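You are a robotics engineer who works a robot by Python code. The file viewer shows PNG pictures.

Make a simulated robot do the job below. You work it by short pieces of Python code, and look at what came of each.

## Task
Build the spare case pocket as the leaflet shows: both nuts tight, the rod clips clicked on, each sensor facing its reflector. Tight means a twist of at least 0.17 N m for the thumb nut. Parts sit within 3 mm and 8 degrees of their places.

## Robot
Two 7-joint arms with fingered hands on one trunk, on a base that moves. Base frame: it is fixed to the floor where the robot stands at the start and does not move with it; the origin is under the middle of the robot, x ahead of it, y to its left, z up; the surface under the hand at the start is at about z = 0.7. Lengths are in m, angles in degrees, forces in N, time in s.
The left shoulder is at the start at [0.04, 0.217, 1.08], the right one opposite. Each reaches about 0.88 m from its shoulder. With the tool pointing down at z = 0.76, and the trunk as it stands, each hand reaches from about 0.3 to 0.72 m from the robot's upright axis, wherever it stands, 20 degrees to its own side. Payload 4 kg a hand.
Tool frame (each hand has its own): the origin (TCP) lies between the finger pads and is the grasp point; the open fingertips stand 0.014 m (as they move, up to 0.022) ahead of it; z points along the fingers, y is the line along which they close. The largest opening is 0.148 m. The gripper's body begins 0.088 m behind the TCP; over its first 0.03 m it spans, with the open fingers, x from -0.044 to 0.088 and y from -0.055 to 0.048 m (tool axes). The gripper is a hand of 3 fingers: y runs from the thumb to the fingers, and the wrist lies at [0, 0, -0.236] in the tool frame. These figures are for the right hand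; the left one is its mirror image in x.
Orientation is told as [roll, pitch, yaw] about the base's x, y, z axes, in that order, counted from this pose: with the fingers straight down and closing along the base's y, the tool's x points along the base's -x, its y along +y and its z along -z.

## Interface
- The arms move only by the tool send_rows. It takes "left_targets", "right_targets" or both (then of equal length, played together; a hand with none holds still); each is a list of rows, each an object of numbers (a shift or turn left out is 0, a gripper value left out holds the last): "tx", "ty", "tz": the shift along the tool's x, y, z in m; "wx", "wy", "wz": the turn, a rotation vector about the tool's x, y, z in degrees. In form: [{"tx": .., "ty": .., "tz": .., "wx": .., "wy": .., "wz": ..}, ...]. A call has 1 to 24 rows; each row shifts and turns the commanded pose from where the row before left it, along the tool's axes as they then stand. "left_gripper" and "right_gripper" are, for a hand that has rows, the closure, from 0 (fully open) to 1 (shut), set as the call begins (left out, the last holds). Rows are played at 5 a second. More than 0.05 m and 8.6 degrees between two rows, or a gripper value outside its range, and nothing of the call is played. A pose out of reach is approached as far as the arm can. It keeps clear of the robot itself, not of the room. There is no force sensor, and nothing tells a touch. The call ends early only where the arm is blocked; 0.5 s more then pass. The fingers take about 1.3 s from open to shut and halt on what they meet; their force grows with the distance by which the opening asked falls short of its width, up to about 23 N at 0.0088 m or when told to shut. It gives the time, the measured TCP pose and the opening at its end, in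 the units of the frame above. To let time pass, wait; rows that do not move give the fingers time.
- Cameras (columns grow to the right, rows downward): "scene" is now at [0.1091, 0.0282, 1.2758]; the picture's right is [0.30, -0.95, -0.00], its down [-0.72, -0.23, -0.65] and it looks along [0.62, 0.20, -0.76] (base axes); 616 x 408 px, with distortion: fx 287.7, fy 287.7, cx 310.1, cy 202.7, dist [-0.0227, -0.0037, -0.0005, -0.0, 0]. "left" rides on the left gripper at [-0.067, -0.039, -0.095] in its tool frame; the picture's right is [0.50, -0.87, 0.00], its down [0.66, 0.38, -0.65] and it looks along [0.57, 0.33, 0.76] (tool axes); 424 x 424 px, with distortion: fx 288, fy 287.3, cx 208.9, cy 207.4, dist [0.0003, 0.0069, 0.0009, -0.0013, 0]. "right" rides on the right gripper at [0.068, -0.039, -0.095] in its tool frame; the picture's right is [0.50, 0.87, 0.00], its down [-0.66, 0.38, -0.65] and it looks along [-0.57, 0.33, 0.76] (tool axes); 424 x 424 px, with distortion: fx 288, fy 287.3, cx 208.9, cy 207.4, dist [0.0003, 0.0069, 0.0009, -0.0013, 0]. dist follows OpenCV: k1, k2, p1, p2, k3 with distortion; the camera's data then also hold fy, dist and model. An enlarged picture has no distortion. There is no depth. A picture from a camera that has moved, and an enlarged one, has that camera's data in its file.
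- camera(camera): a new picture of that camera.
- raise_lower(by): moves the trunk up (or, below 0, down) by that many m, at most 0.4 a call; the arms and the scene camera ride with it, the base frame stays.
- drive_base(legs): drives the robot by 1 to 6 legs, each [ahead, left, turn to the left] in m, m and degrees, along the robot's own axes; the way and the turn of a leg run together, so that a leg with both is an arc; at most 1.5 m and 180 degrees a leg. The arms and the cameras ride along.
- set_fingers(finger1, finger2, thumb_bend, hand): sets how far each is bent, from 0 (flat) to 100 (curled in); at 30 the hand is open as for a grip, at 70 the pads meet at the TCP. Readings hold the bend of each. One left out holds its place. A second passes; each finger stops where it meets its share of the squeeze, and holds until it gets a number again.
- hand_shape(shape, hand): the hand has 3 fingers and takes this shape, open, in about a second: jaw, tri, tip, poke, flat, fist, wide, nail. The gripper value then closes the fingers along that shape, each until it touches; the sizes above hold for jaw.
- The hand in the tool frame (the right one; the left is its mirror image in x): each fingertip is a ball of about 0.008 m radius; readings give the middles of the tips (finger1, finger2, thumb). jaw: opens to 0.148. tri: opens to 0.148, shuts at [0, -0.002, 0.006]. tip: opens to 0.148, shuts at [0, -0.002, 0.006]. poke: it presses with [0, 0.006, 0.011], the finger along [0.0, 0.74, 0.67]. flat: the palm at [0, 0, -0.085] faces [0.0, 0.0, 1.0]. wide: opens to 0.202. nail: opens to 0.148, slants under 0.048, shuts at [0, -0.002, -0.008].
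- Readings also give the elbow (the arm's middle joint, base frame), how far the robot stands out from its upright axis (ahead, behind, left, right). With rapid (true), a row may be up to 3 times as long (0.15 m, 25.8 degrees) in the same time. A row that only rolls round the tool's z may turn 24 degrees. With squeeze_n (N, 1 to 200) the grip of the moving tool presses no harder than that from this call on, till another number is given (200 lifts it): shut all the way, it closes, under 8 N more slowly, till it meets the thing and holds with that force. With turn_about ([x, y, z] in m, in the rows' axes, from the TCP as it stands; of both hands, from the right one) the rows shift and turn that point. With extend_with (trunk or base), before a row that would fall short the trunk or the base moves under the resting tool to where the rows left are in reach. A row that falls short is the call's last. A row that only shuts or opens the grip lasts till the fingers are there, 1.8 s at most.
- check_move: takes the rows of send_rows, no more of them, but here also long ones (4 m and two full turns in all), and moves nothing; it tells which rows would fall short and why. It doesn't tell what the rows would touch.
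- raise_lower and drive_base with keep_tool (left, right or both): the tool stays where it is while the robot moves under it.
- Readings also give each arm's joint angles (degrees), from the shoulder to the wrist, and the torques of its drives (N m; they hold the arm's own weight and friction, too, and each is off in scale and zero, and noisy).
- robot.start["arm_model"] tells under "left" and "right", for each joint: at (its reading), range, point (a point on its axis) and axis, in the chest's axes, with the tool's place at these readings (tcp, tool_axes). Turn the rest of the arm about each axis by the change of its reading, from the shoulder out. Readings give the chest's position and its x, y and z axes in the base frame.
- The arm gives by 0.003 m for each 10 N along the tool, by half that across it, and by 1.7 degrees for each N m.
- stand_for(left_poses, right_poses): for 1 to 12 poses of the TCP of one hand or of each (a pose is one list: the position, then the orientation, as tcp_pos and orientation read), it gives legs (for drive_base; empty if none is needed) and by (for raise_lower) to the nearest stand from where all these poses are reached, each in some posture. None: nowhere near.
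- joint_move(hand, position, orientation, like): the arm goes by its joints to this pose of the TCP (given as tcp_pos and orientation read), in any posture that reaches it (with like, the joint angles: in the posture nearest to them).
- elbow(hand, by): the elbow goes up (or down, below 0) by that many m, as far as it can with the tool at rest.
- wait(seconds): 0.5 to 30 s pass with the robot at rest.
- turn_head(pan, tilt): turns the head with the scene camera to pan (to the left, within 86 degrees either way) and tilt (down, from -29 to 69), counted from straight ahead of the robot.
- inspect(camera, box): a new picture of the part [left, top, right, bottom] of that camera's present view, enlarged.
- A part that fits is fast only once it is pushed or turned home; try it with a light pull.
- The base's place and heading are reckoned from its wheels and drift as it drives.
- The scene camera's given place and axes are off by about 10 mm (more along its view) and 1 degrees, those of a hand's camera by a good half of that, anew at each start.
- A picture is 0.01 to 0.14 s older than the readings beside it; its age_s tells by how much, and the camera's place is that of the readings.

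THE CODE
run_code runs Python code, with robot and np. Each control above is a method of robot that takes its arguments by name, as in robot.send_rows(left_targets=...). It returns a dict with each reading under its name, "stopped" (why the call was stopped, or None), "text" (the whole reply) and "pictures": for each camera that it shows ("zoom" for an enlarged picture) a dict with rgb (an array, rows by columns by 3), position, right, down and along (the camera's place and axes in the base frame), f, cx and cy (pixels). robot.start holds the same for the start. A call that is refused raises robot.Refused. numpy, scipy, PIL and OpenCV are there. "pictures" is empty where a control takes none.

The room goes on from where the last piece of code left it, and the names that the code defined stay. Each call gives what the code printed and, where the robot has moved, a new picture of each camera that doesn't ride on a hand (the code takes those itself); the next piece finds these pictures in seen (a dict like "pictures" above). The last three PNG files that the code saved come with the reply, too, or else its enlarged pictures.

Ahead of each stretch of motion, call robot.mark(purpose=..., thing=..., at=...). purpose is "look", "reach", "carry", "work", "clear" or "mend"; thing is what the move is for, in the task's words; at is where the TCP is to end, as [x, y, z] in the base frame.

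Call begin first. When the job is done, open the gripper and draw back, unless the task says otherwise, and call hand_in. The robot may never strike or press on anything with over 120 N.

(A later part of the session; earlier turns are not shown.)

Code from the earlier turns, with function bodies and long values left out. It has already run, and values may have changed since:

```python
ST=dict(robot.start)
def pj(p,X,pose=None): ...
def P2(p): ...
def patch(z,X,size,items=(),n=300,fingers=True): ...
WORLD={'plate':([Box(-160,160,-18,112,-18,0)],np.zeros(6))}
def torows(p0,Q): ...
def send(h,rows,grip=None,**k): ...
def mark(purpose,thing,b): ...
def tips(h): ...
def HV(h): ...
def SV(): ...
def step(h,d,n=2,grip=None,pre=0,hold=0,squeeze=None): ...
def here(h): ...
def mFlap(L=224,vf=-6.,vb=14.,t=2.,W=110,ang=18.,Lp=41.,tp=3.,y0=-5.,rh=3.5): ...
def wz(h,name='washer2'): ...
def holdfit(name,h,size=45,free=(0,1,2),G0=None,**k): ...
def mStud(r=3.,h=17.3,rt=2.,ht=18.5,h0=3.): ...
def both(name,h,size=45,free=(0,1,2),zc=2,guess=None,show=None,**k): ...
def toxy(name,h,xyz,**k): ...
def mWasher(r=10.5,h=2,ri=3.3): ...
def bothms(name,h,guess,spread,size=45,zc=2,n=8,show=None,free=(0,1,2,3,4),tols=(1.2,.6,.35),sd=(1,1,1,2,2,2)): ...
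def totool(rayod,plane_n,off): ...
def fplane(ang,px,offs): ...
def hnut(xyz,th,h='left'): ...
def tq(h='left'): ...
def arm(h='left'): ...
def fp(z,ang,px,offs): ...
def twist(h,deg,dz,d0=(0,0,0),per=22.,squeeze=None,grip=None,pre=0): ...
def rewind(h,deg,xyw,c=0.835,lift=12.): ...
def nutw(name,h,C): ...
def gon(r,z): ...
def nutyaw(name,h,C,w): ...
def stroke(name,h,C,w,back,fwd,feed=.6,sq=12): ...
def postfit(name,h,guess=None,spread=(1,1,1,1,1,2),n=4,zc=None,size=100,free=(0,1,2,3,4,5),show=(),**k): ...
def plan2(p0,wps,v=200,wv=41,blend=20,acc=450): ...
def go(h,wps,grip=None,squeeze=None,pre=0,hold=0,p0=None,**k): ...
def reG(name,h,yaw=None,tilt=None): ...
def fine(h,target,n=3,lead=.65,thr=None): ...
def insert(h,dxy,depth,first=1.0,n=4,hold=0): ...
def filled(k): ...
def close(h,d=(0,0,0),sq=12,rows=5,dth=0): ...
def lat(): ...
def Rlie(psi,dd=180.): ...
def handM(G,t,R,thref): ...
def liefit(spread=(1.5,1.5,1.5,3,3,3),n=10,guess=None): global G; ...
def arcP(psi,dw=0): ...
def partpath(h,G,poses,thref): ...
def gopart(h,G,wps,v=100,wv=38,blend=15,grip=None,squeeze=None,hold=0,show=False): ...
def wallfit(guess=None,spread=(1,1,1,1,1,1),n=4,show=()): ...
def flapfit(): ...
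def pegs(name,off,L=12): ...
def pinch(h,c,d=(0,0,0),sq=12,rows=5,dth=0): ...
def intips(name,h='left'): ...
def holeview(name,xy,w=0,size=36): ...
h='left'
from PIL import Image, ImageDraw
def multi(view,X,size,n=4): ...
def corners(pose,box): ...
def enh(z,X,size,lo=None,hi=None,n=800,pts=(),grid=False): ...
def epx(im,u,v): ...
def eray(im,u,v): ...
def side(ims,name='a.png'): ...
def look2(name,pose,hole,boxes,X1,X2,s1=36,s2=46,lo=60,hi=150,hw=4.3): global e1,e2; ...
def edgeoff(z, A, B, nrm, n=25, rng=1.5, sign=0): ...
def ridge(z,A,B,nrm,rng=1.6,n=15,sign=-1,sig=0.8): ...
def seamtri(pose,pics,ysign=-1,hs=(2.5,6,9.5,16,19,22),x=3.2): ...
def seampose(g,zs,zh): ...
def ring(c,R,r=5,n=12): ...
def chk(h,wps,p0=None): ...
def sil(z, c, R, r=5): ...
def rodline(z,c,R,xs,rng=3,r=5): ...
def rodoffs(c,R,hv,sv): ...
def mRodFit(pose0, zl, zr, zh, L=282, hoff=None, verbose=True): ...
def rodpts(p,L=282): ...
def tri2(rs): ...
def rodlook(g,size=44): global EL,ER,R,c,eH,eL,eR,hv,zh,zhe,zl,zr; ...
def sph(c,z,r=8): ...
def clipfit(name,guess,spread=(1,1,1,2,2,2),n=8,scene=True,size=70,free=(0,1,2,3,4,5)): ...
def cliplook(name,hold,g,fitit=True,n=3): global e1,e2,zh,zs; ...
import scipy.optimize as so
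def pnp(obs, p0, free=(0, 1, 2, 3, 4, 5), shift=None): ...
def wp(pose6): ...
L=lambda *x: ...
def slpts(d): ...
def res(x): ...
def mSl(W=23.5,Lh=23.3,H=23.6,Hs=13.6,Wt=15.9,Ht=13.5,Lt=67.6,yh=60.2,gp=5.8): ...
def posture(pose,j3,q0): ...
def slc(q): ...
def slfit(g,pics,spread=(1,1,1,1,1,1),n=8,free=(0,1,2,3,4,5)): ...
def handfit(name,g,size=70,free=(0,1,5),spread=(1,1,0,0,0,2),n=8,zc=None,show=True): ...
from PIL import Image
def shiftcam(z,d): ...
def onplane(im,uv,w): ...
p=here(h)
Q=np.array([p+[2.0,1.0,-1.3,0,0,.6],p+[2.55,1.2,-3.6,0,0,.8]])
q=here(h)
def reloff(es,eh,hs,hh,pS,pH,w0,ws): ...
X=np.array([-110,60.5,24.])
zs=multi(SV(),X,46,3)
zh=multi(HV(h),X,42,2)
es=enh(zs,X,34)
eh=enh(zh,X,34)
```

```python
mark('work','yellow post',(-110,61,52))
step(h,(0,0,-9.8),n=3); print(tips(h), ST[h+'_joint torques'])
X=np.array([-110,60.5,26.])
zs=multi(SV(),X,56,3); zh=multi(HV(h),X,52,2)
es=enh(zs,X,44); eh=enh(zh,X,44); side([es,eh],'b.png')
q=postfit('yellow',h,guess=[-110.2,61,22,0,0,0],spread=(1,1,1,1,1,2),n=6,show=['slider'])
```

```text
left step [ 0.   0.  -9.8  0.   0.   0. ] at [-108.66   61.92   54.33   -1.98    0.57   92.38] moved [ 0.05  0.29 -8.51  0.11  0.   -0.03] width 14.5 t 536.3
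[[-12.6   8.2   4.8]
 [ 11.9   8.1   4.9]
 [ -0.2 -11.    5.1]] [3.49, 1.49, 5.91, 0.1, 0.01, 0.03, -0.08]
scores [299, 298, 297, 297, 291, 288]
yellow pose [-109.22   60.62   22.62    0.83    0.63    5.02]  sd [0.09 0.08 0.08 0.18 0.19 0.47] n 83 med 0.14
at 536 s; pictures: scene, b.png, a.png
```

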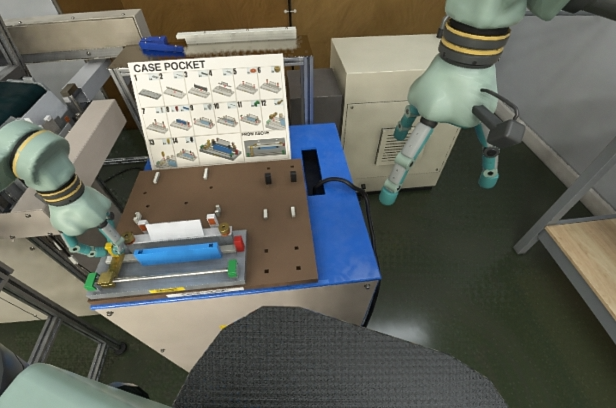

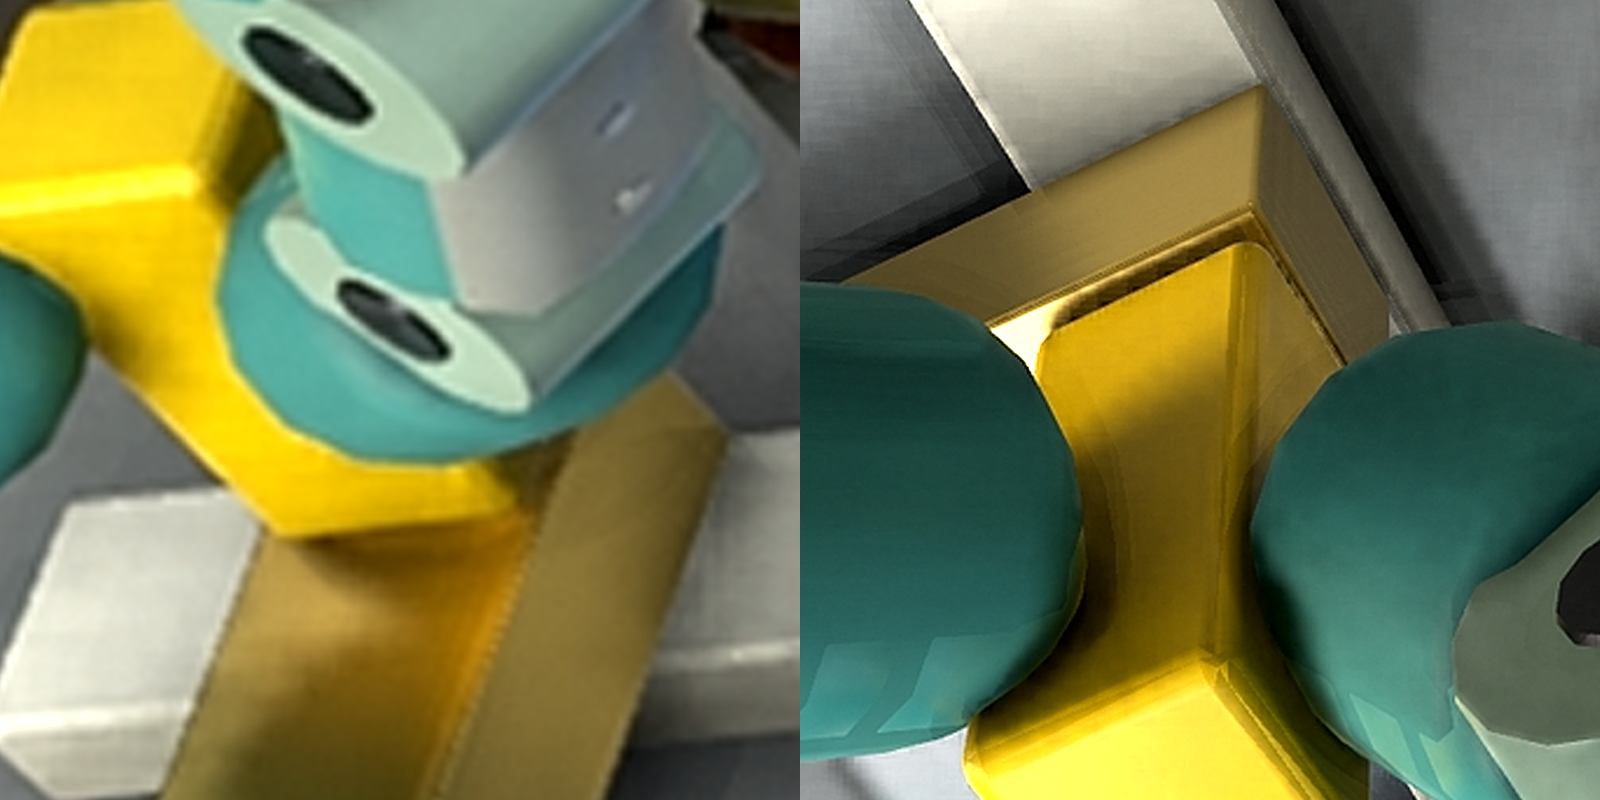

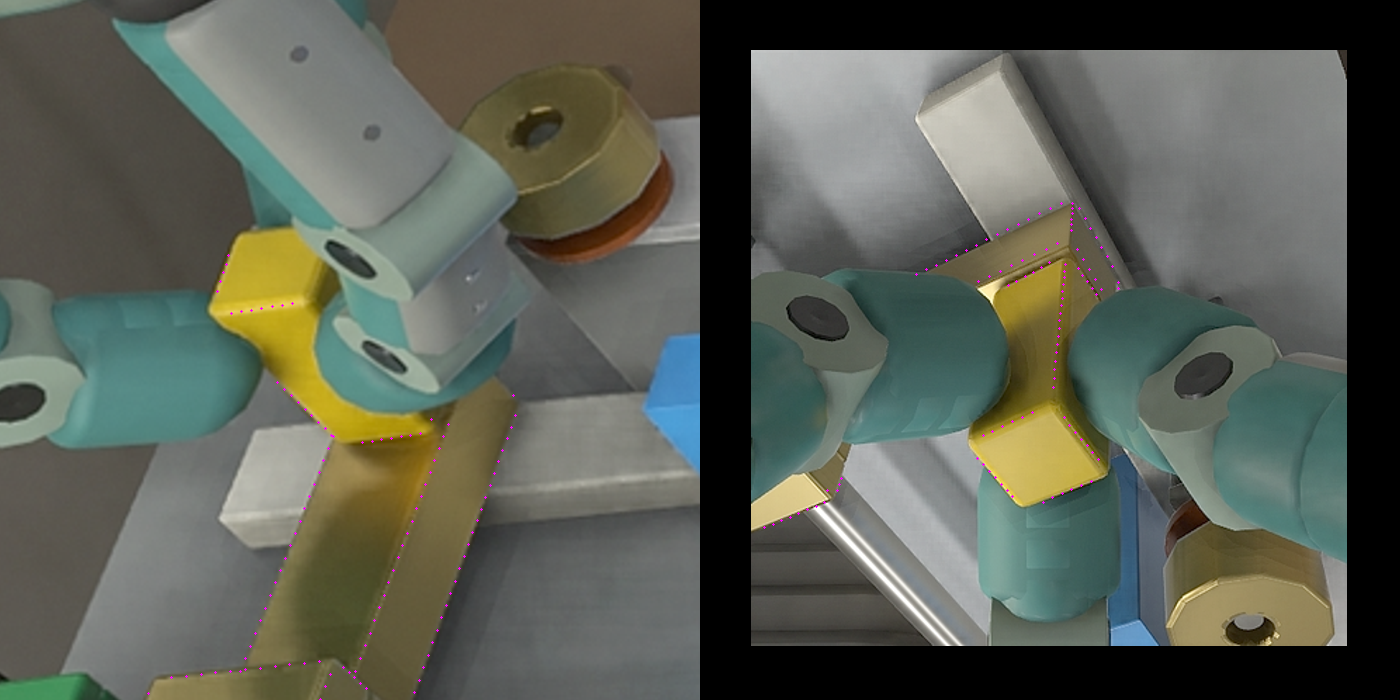

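```python
mark('clear','yellow post',(-110,61,54))
step(h,(0,0,1.2),n=1,grip=0.77,pre=2,hold=1); print(tips(h))
q=postfit('yellow',h,guess=[-110.2,61,22,0,0,0],spread=(1,1,1,1,1,2),n=6,show=['slider'],size=120); intips('yellow')
zs=multi(SV(),np.array([250,300,10.]),220,2); Image.fromarray(zs['rgb'].astype(np.uint8)).resize((1100,int(1100*zs['rgb'].shape[0]/zs['rgb'].shape[1])),Image.BICUBIC).save('b.png')
```

```text
left step [0.  0.  1.2 0.  0.  0. ] at [-109.18   62.13   54.19   -2.03    0.6    92.42] moved [-0.51  0.21 -0.14 -0.05  0.03  0.04] width 33.9 t 538.1
[[-22.   12.8   6.5]
 [ 21.5  12.7   7.1]
 [ -0.2 -25.1   6.8]]
scores [496, 494, 493, 492, 492, 483]
yellow pose [-109.33   60.57   23.03    0.3     0.2    -0.82]  sd [0.09 0.07 0.06 0.15 0.19 0.36] n 141 med 0.13
tips in part frame [[-21.3, -12.5, 25.4], [22.2, -10.0, 24.4], [-1.6, 26.5, 23.3]]
at 538 s; pictures: scene, a.png, b.png
```

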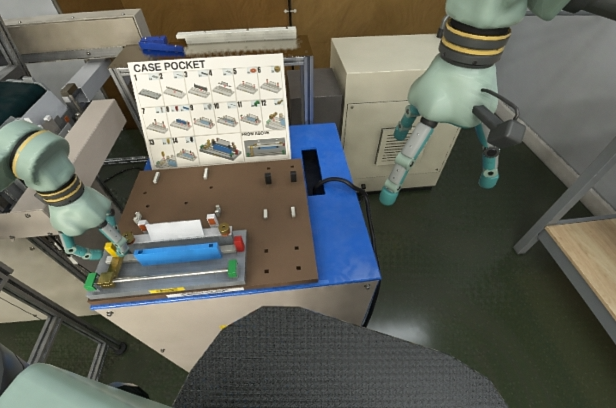

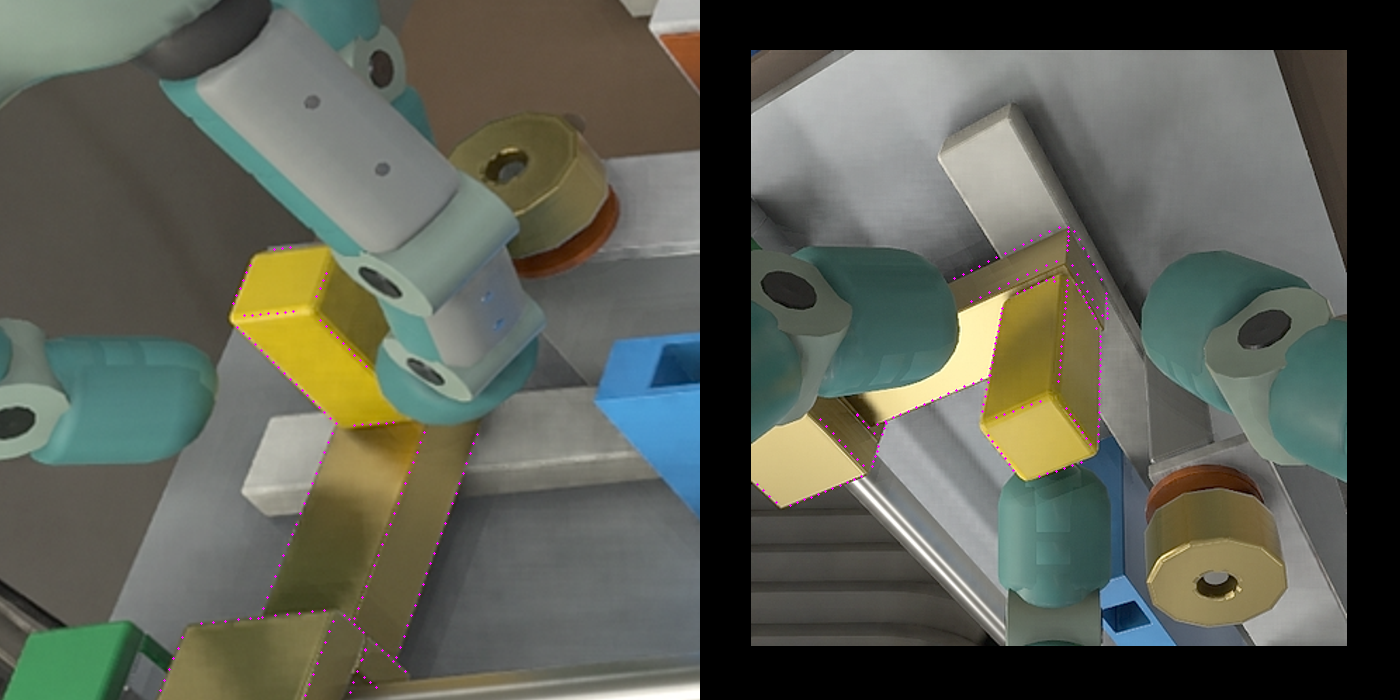

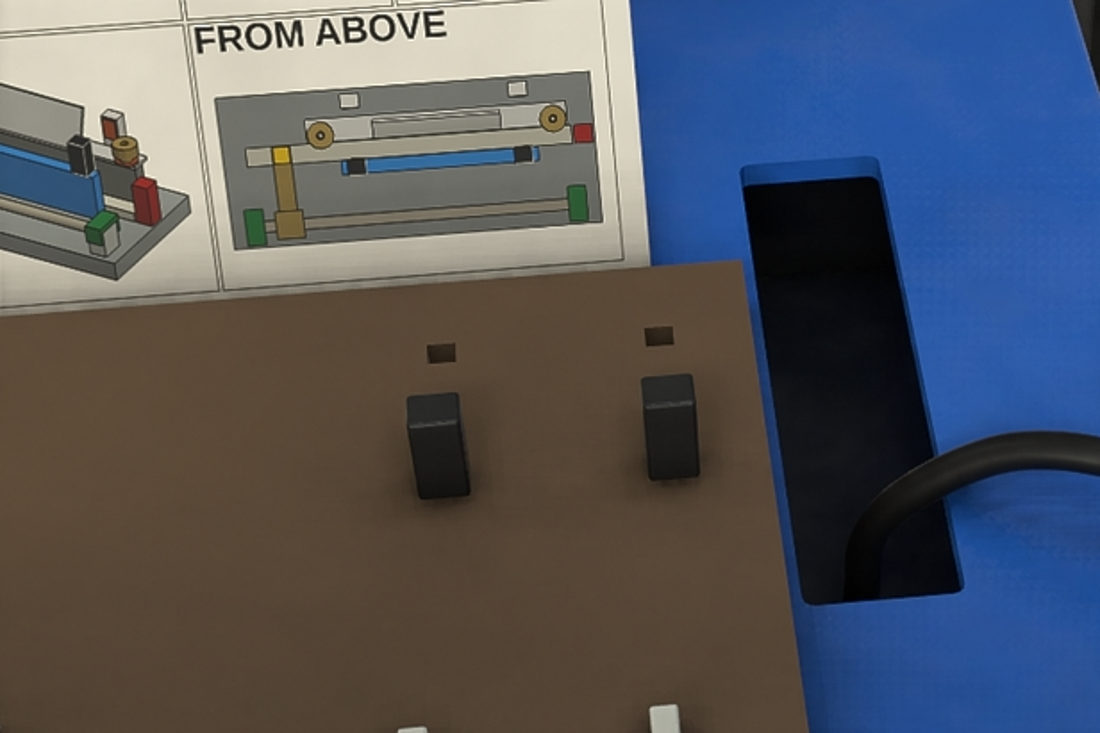

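```python
mark('reach','sensor',(214,282,10))
p=here(h)
go(h,[[p[0],p[1],90,p[3],p[4],92],[-85,125,108,0,0,91],[100,222,85,0,0,90],[205,277,52,0,0,90],[214.3,282,34,0,0,90]],v=[70,120,170,140,60],blend=[12,35,40,14],grip=0.75)
print(WORLD['sens1'])
X=np.array([214.3,283,0.]); zh=multi(HV(h),X,60,3); zs=multi(SV(),X,90,2)
side([enh(zh,X,50,0,120),enh(zs,X,90,0,160)],'a.png')
```

```text
left 18 rows, at [213.85 281.69  35.33   0.1   -0.36  90.07] err [-0.45 -0.31  1.33  0.1  -0.36  0.07] width 36.5 t 542.1 j [81.5, 35.0, -89.7, 58.1, -123.5, 98.2, 17.7] elbow [ 28.  71. 315.] tq [19.34, 1.33, 6.43, 0.4, -0.17, -0.07, -0.01] None
([{'k': 'b', 'r': np.float64(0.4409741999351737), 'lo': array([-7.8135, -6.7883,  0.    ]), 'hi': array([ 7.8135,  6.7883, 30.2584]), 'R': array([[1., 0., 0.],
       [0., 1., 0.],
       [0., 0., 1.]]), 't': array([0., 0., 0.])}], array([214.2972, 282.9824, -18.    ,   0.    ,   0.    ,   0.4986]))
at 542 s; pictures: scene, a.png
```

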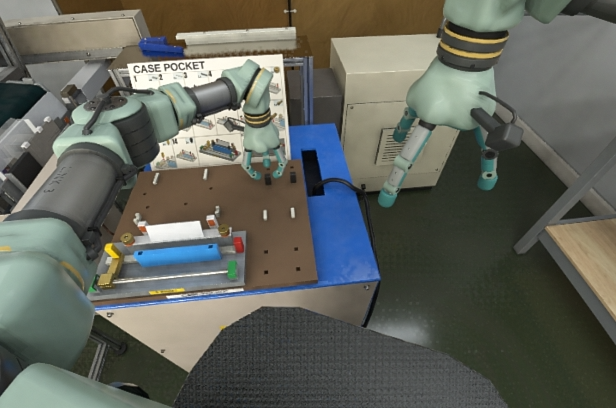

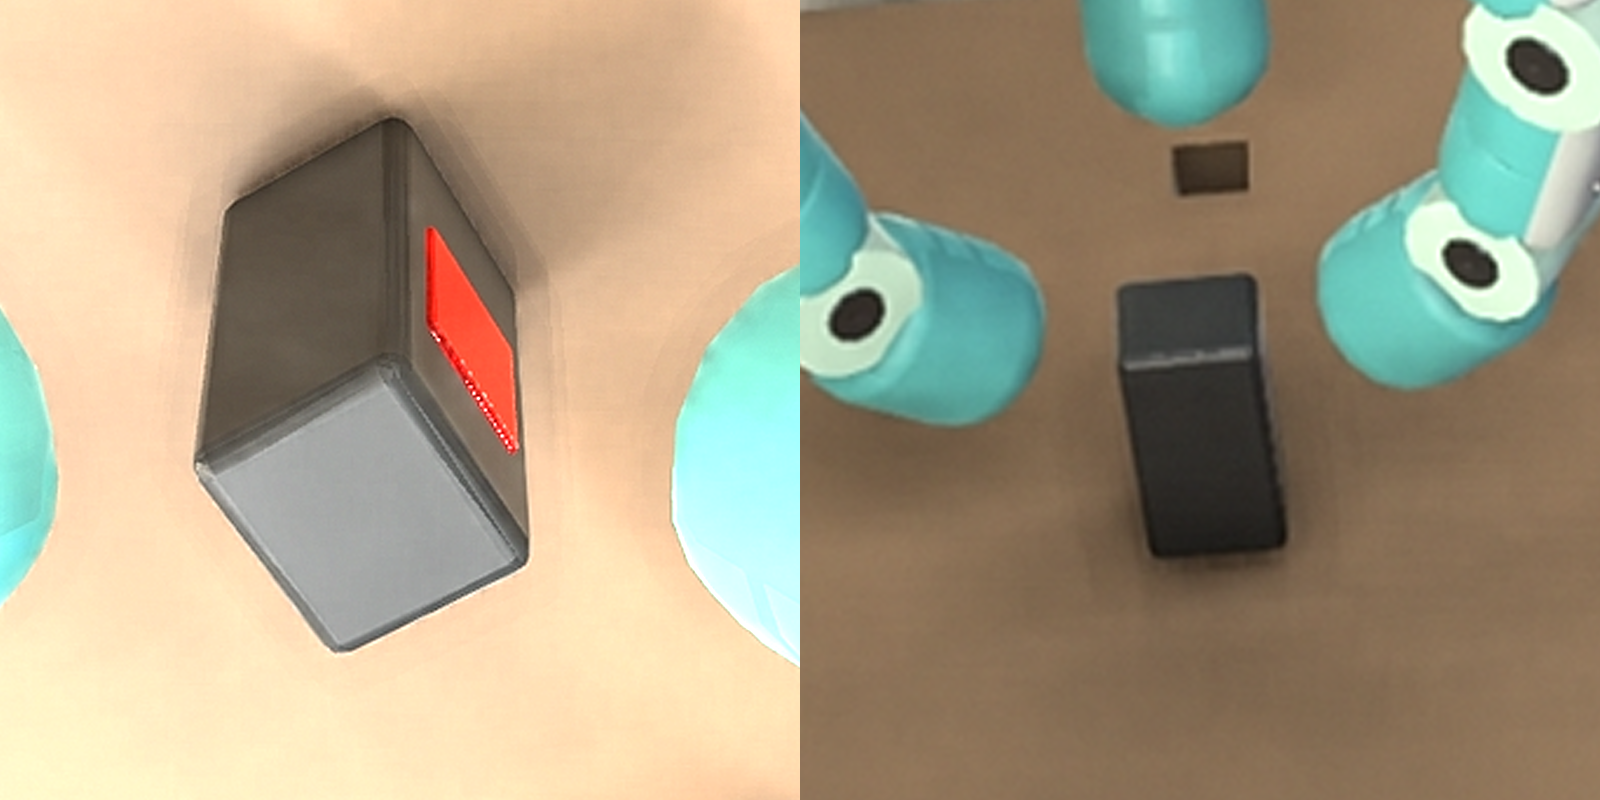

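```python
for n_ in ('sens1','sens2'):
    m=WORLD[n_][0]; m[0]['lo']=np.array([-8.,-7,0]); m[0]['hi']=np.array([8.,7,30]); m[0]['r']=1.2
q,z=handfit('sens1',[214.3,283,-18,0,0,0],show=False,free=(0,1,5),spread=(1.5,1.5,0,0,0,2))
intips('sens1'); print(here(h))
X2=np.array([284.3,283,0.]); z2=multi(HV(h),X2,60,3)
side([patch(z,np.array([214.3,283,0.]),50,[('sens1',*WORLD['sens1'])],800),enh(z2,X2,60,0,140)],'a.png')
```

```text
scores [354, 353, 352, 351, 348, 347, 347, 344]
sens1 pose [213.62 281.24 -18.     0.     0.    -2.89]  sd [0.06 0.04 0.28] n 90 med 0.12
tips in part frame [[-21.9, -13.3, 47.3], [22.4, -11.1, 46.3], [-1.4, 26.1, 47.9]]
[213.8466 281.6922  35.3345   0.1032  -0.3607  90.0709]
at 542 s; pictures: a.png
```

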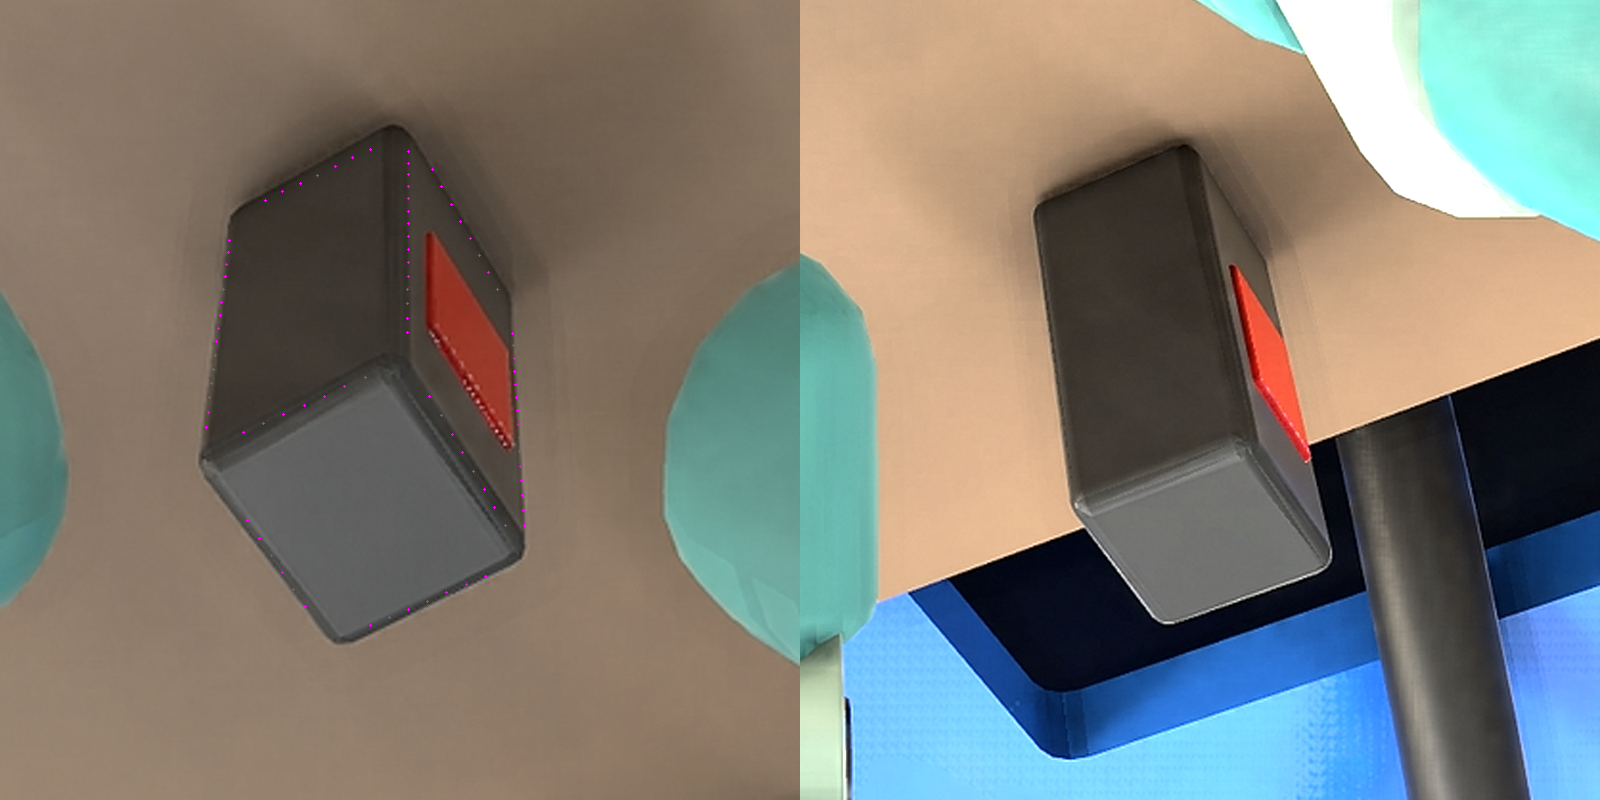

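```python
q,z=handfit('sens1',[213.6,281.5,-18,0,0,0],show=False,free=(0,1,2,5),spread=(1.5,1.5,2,0,0,2),n=14)
intips('sens1')
m=WORLD['sens1'][0]
side([patch(z,np.array([214.3,283,0.]),50,[('sens1',*WORLD['sens1'])],800)],'a.png')
```

```text
scores [387, 382, 379, 379, 378, 377, 377, 377, 377, 375, 373, 371, 346, 341]
sens1 pose [212.3  282.03 -15.54   0.     0.    -3.04]  sd [0.18 0.11 0.34 0.29] n 90 med 0.11
tips in part frame [[-20.5, -14.1, 44.8], [23.8, -11.8, 43.9], [-0.1, 25.4, 45.4]]
at 542 s; pictures: a.png
```

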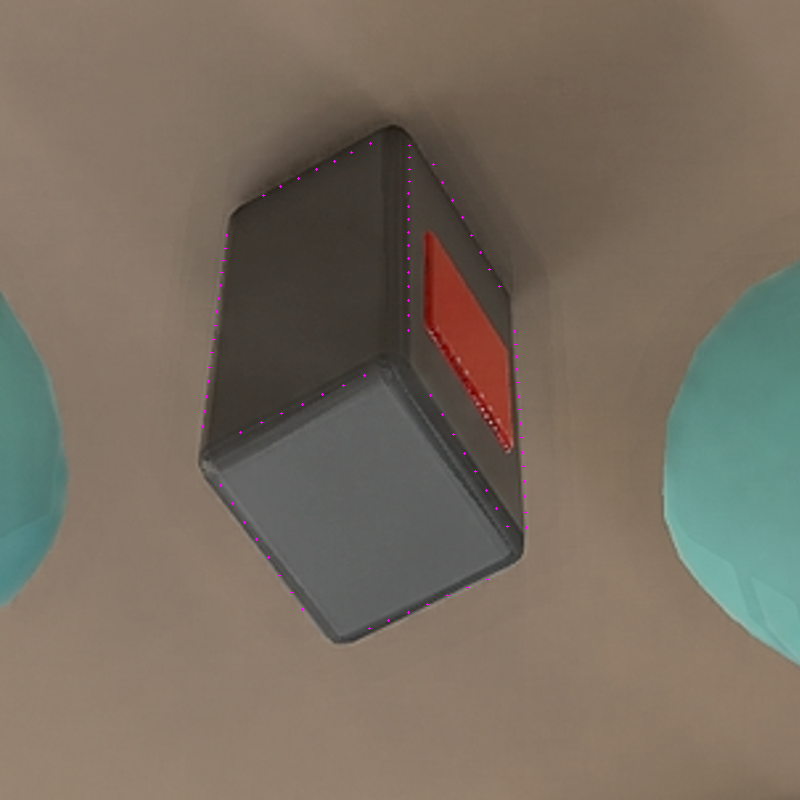

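```python
from scipy.spatial import ConvexHull
from scipy.ndimage import map_coordinates, gaussian_filter
def rbox(a,b,z0,z1,r,rt=None,rb=0):
    rt=r if rt is None else rt; P=[]
    for sx in (-1,1):
        for sy in (-1,1):
            for ph_ in np.radians(np.linspace(0,90,7)):
                for el in np.radians(np.linspace(0,90,5)):
                    rr=r-rt+rt*np.cos(el); P.append([sx*(a-r+rr*np.cos(ph_)),sy*(b-r+rr*np.sin(ph_)),z1-rt+rt*np.sin(el)])
                    rr=r-rb+rb*np.cos(el); P.append([sx*(a-r+rr*np.cos(ph_)),sy*(b-r+rr*np.sin(ph_)),z0+rb-rb*np.sin(el)])
    return np.array(P)
def siledges(z,Pw,tol,dark=True,thr=4):
    I=gaussian_filter(z['rgb'].astype(np.float32),(.8,.8,0)); U=pj(z,Pw); H=U[ConvexHull(U).vertices]
    c=Pw.mean(0); s=max(np.linalg.norm(pj(z,(c+d)[None])[0]-pj(z,c[None])[0]) for d in np.eye(3)); out=[]
    for a,b in zip(H,np.roll(H,-1,0)):
        L=np.linalg.norm(b-a)
        if L<2.5*s: continue
        t=(b-a)/L; n=np.array([t[1],-t[0]])
        for f in np.arange(.8*s,L-.7*s,.9*s):
            x=a+t*f; ds=np.arange(-(tol+.5)*s,(tol+.5)*s,.25); 
            pr=np.mean([np.stack([map_coordinates(I[...,k],[(x+t*e)[1]+ds*n[1],(x+t*e)[0]+ds*n[0]],order=1,mode='nearest') for k in range(3)],1) for e in np.linspace(-.4,.4,5)*s],0)
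            k=max(2,int(.15*s/.25)); g=np.linalg.norm(pr[2*k:]-pr[:-2*k],axis=1); dd=ds[k:-k]; g[np.abs(dd)>tol*s]=0; i=np.argmax(g)
            if g[i]<thr: continue
            kk=int(.45*s/.25); inn=pr[max(0,i+k-kk)]
            if inn[1]-inn[0]>8 or inn[2]-inn[0]>14: continue   # a finger, or the blue wall
            w_=g[max(0,i-k):i+k+1]; d0=(dd[max(0,i-k):i+k+1]*w_**3).sum()/(w_**3).sum()
            out.append((x+n*d0,n,s))
    return out
def silfit(items,p0,free,tols=(2,1,.5),sd=(2,2,2,2,2,4),show=None,size=50,verbose=True):
    # items: (picture, points in the part frame)
    p=np.array(p0,float); fr=list(free); sd=np.array(sd,float)
    for tol in tols:
        t,R=P2(p); E=[siledges(z,t+M@R.T,tol) for z,M in items]
        def res(x):
            q=p.copy(); q[fr]=x; t,R=P2(q); r=[]
            for (z,M),e in zip(items,E):
                if not e: continue
                U=pj(z,t+M@R.T); N=np.array([a[1] for a in e]); Xe=np.array([a[0] for a in e])
                r.append(((N*Xe).sum(1)-(U@N.T).max(0))/e[0][2])
            return np.r_[np.concatenate(r),.2*(x-np.array(p0)[fr])/sd[fr]]
        s=so.least_squares(res,p[fr],loss='cauchy',f_scale=.12*max(1,tol*1.5)); p[fr]=s.x
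    if verbose: print('sil',p.round(2),'n',[len(e) for e in E],'med %.2f'%np.median(np.abs(s.fun)),'mean %.2f'%np.median(s.fun),'sd',(.15*np.sqrt(np.diag(np.linalg.pinv(s.jac.T@s.jac)))).round(2))
    if show:
        t,R=P2(p); ims=[]
        for (z,M),e in zip(items,E):
            Pw=t+M@R.T; im=enh(z,Pw.mean(0),size,0,170,n=760); d=ImageDraw.Draw(im); U=pj(z,Pw); H=U[ConvexHull(U).vertices]; H=np.c_[H,np.ones(len(H))]@im.M.T
            d.line([tuple(a) for a in np.r_[H,H[:1]]],fill=(255,0,255),width=1)
            for a in e:
                u,v=im.M@np.r_[a[0],1]; d.ellipse([u-2,v-2,u+2,v+2],fill=(0,255,0))
            ims.append(im)
        side(ims,show)
    return p
SB=rbox(8,7,0,30,1.2)
pp=silfit([(z,SB),(z2,SB+[70.05,0,0])],[213.5,282,-17,0,0,0],(0,1,2,5),show='a.png')
p1_=silfit([(z,SB)],pp,(0,1,2,5)); p1_=silfit([(z,SB)],pp,(0,1,5))
```

```text
sil [212.38 281.88 -15.52   0.     0.     0.09] n [82, 89] med 0.09 mean -0.05 sd [0.09 0.04 0.11 0.04]
sil [215.87 279.41 -22.93   0.     0.    11.64] n [76] med 0.07 mean -0.01 sd [0.25 0.18 0.55 0.77]
sil [212.37 281.84 -15.52   0.     0.    -1.16] n [82] med 0.10 mean -0.09 sd [0.05 0.04 0.3 ]
at 542 s; pictures: a.png
```

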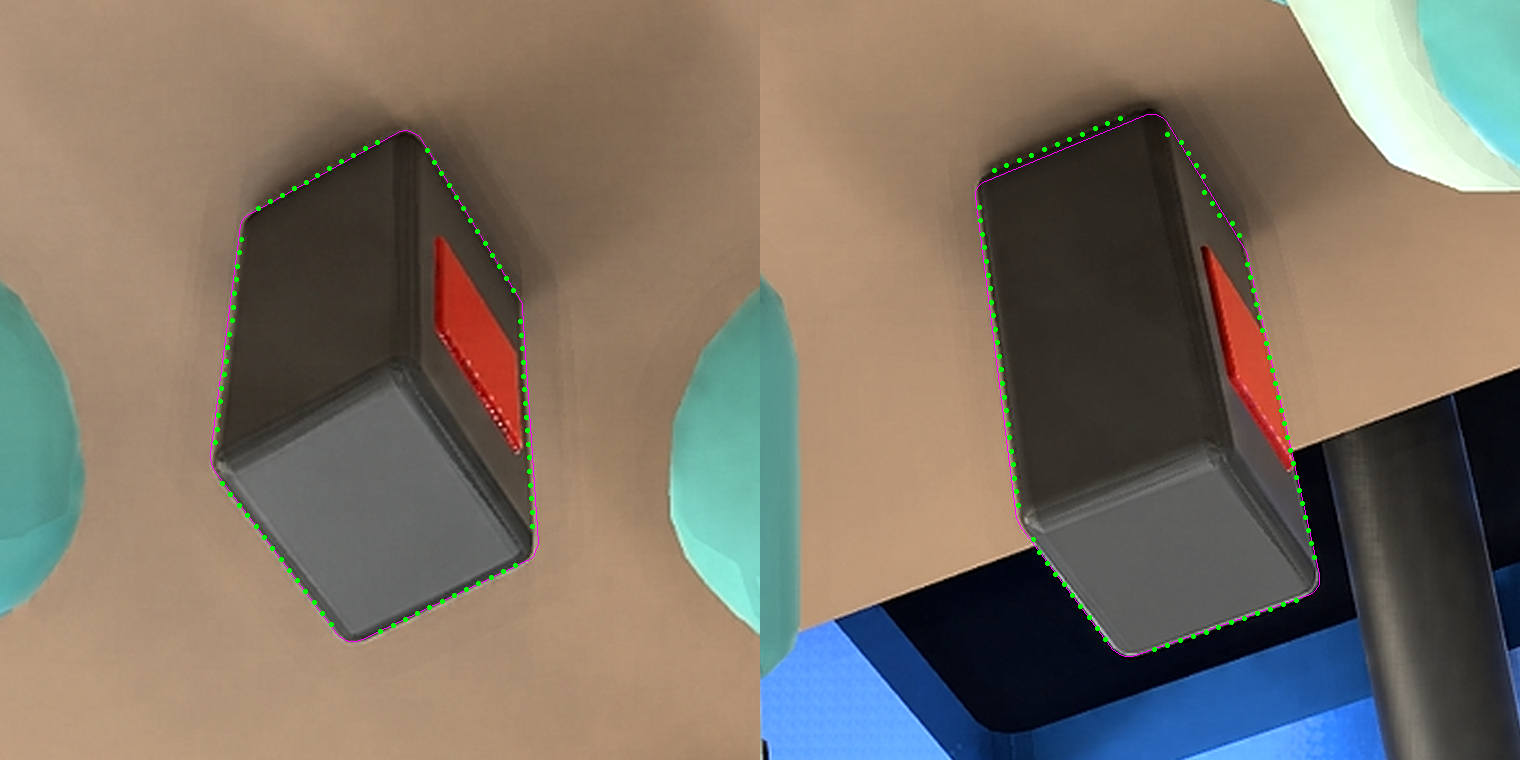

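```python
p=here(h); d=np.array([-1.35,-0.7,-22.5,0,0,0])
send(h,torows(p,np.array([p+d*[.7,.7,.42,0,0,0],p+d*[1,1,.8,0,0,0],p+d]))); q=here(h); print(q,q-p)
g=np.r_[pp[:3]+(q-p-d)[:3],0,0,0]
X=g[:3]+[0,0,15]; z=multi(HV(h),X,56,3); z2=multi(HV(h),X+[70,0,0],56,3)
pq=silfit([(z,SB),(z2,SB+[70.05,0,0])],g,(0,1,2,5),show='a.png'); WORLD['sens1']=(WORLD['sens1'][0],pq); intips('sens1'); print(pq[:3]-q[:3])
zs=multi(SV(),np.array([214.3,283,0.]),90,2); side([enh(zs,[214.3,283,0.],80,0,160)],'b.png')
```

```text
[212.2445 282.2219  11.6928   0.1158  -0.3943  89.9072] [ -1.6022   0.5297 -23.6417   0.0126  -0.0336  -0.1637]
sil [213.4  283.01 -16.17   0.     0.    -0.1 ] n [86, 91] med 0.11 mean -0.02 sd [0.12 0.06 0.11 0.04]
tips in part frame [[-23.9, -13.4, 21.8], [20.4, -13.5, 20.9], [-1.4, 24.9, 22.4]]
[  1.1526   0.7857 -27.867 ]
at 543 s; pictures: scene, a.png, b.png
```

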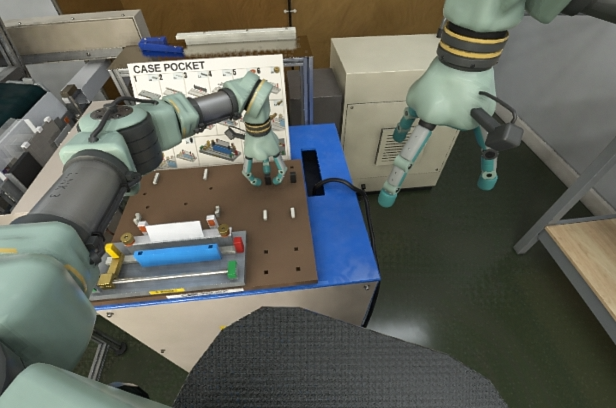

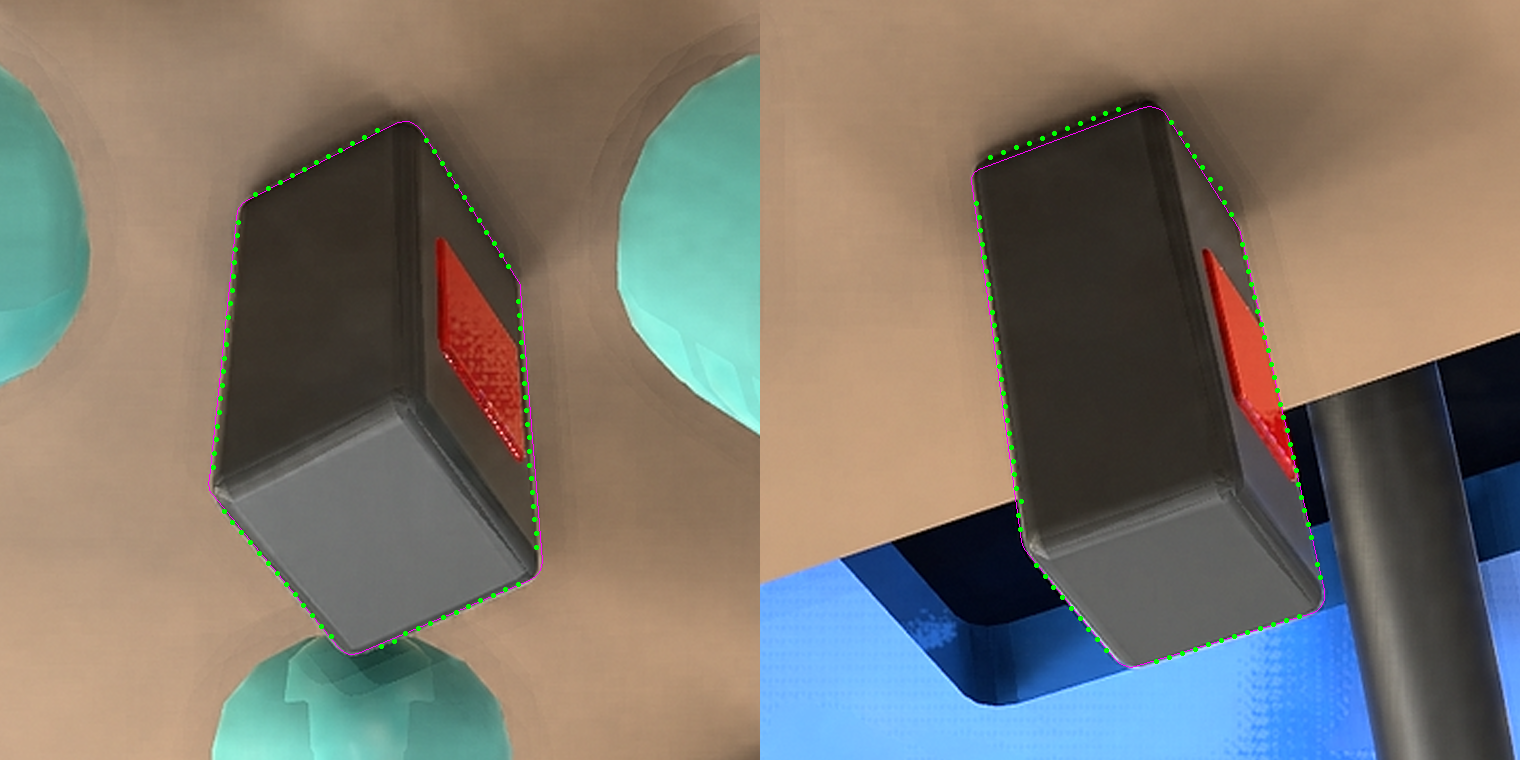

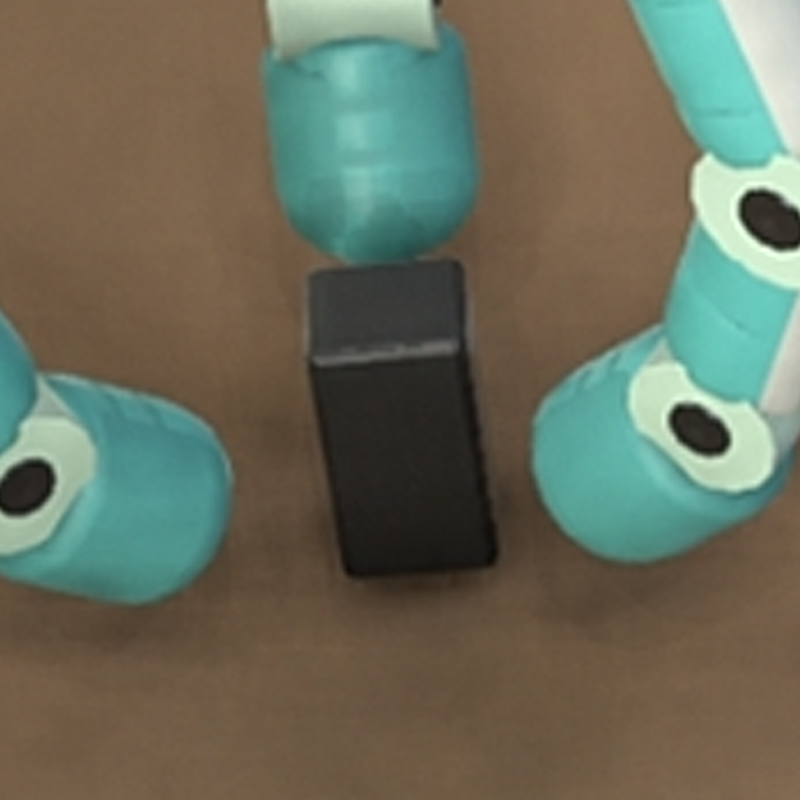

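```python
p=here(h); pinch(h,0.918,d=(1.35,-0.15,0.4),sq=12,rows=8)
q=here(h); g=np.r_[q[:3]+[-0.2,0.9,-28.3],0,0,0]
X=g[:3]+[0,0,15]; z=multi(HV(h),X,56,3); z2=multi(HV(h),X+[70,0,0],56,3)
pq=silfit([(z,SB),(z2,SB+[70.05,0,0])],g,(0,1,2,5),show='a.png'); WORLD['sens1']=(WORLD['sens1'][0],pq); intips('sens1'); print(pq[:3]-q[:3])
zs=multi(SV(),np.array([214.3,283,0.]),90,2); side([enh(zs,[214.3,283,0.],80,0,160)],'b.png')
```

```text
pinched at [214.69 282.29  12.09   0.06  -0.36  90.04] width 17.0 r [15.3 14.6 14.6] tips [[-13.4, 7.4, 5.1], [13.1, 6.4, 4.1], [0.2, -14.6, 4.8]] t 545.4
sil [214.94 284.05 -16.07   0.     0.    -1.33] n [49, 77] med 0.10 mean 0.06 sd [0.2  0.14 0.28 0.08]
tips in part frame [[-13.4, -9.5, 23.0], [13.1, -7.8, 24.1], [-0.3, 12.8, 23.4]]
[  0.2486   1.7603 -28.1582]
at 545 s; pictures: scene, a.png, b.png
```

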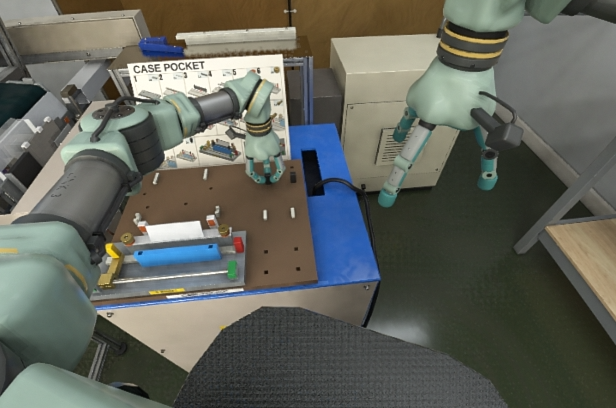

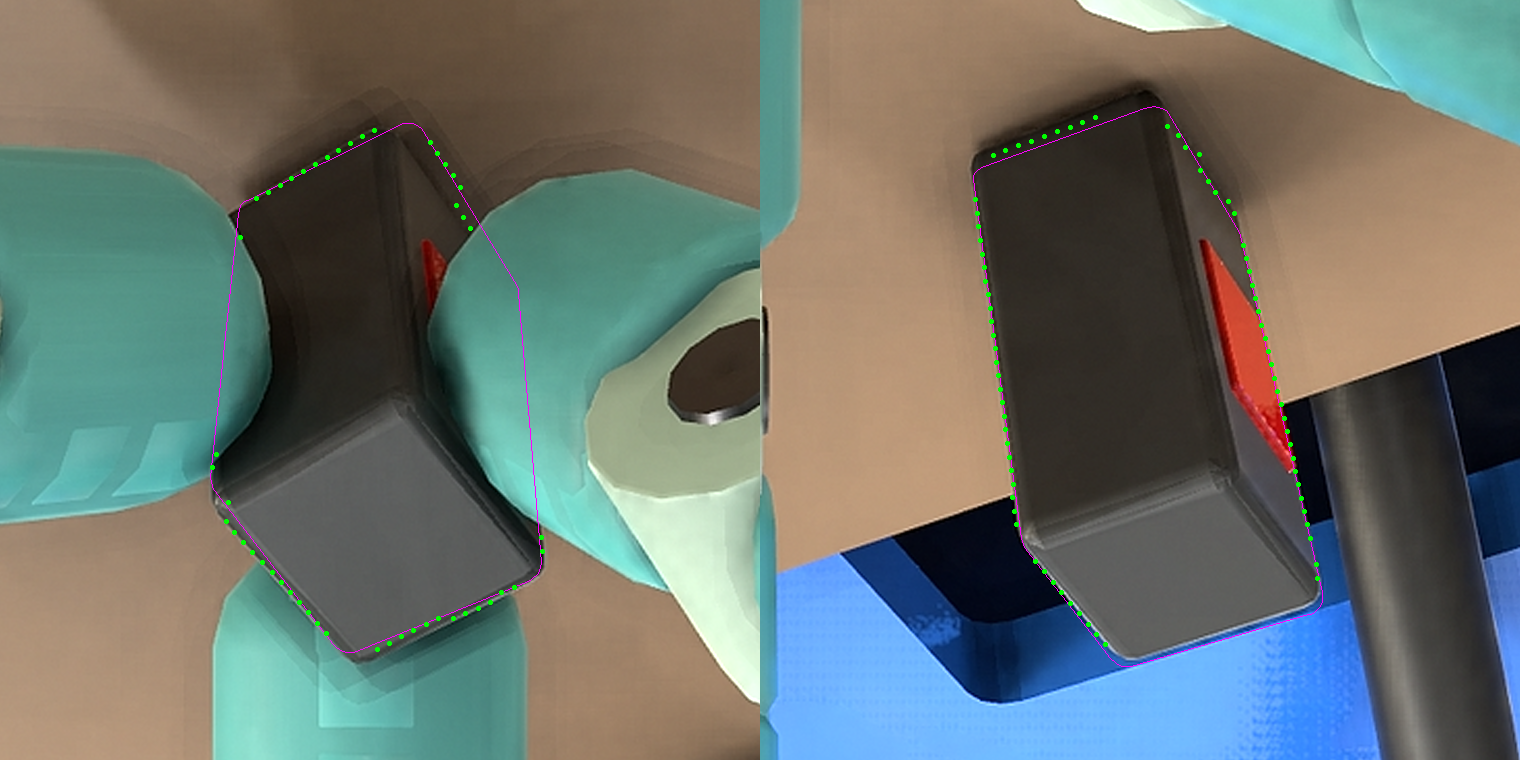

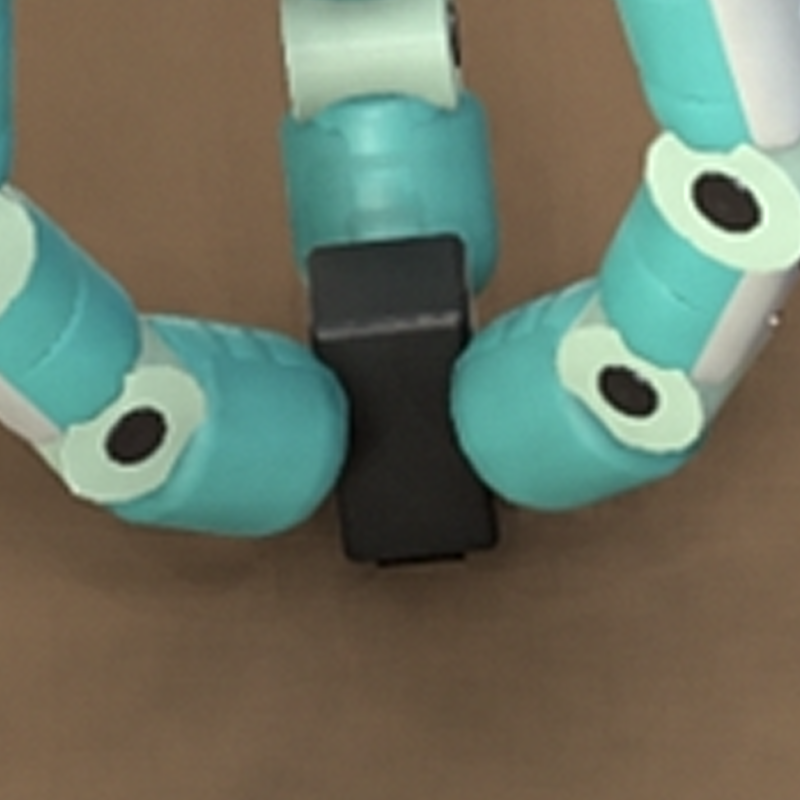

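```python
mark('carry','sensor',(-47,44,73))
step(h,(0,0,19),n=3)
q=here(h); g=np.r_[q[:3]+[0.2,1.5,-27],0,0,0]
X=g[:3]+[0,0,10]; z=multi(HV(h),X,64,3); zs=multi(SV(),X,80,3)
pq=silfit([(z,SB),(zs,SB)],g,(0,1,2,3,4,5),show='a.png',size=60); WORLD['sens1']=(WORLD['sens1'][0],pq); intips('sens1'); print(pq[:3]-q[:3],tips(h))
```

```text
left step [ 0.  0. 19.  0.  0.  0.] at [215.44 280.77  32.36   0.16  -0.42  89.99] moved [ 0.75 -1.52 20.28  0.1  -0.06 -0.05] width 17.0 t 546.5
sil [215.17 281.66   5.01  -2.2    0.65   1.71] n [47, 34] med 0.10 mean -0.04 sd [0.07 0.07 0.08 0.3  0.22 0.41]
tips in part frame [[-13.6, -8.7, 21.6], [12.9, -8.6, 23.2], [0.6, 12.8, 23.1]]
[ -0.2722   0.8929 -27.3508] [[-13.4   7.4   5.1]
 [ 13.1   6.4   4.1]
 [  0.2 -14.6   4.8]]
at 546 s; pictures: scene, a.png
```

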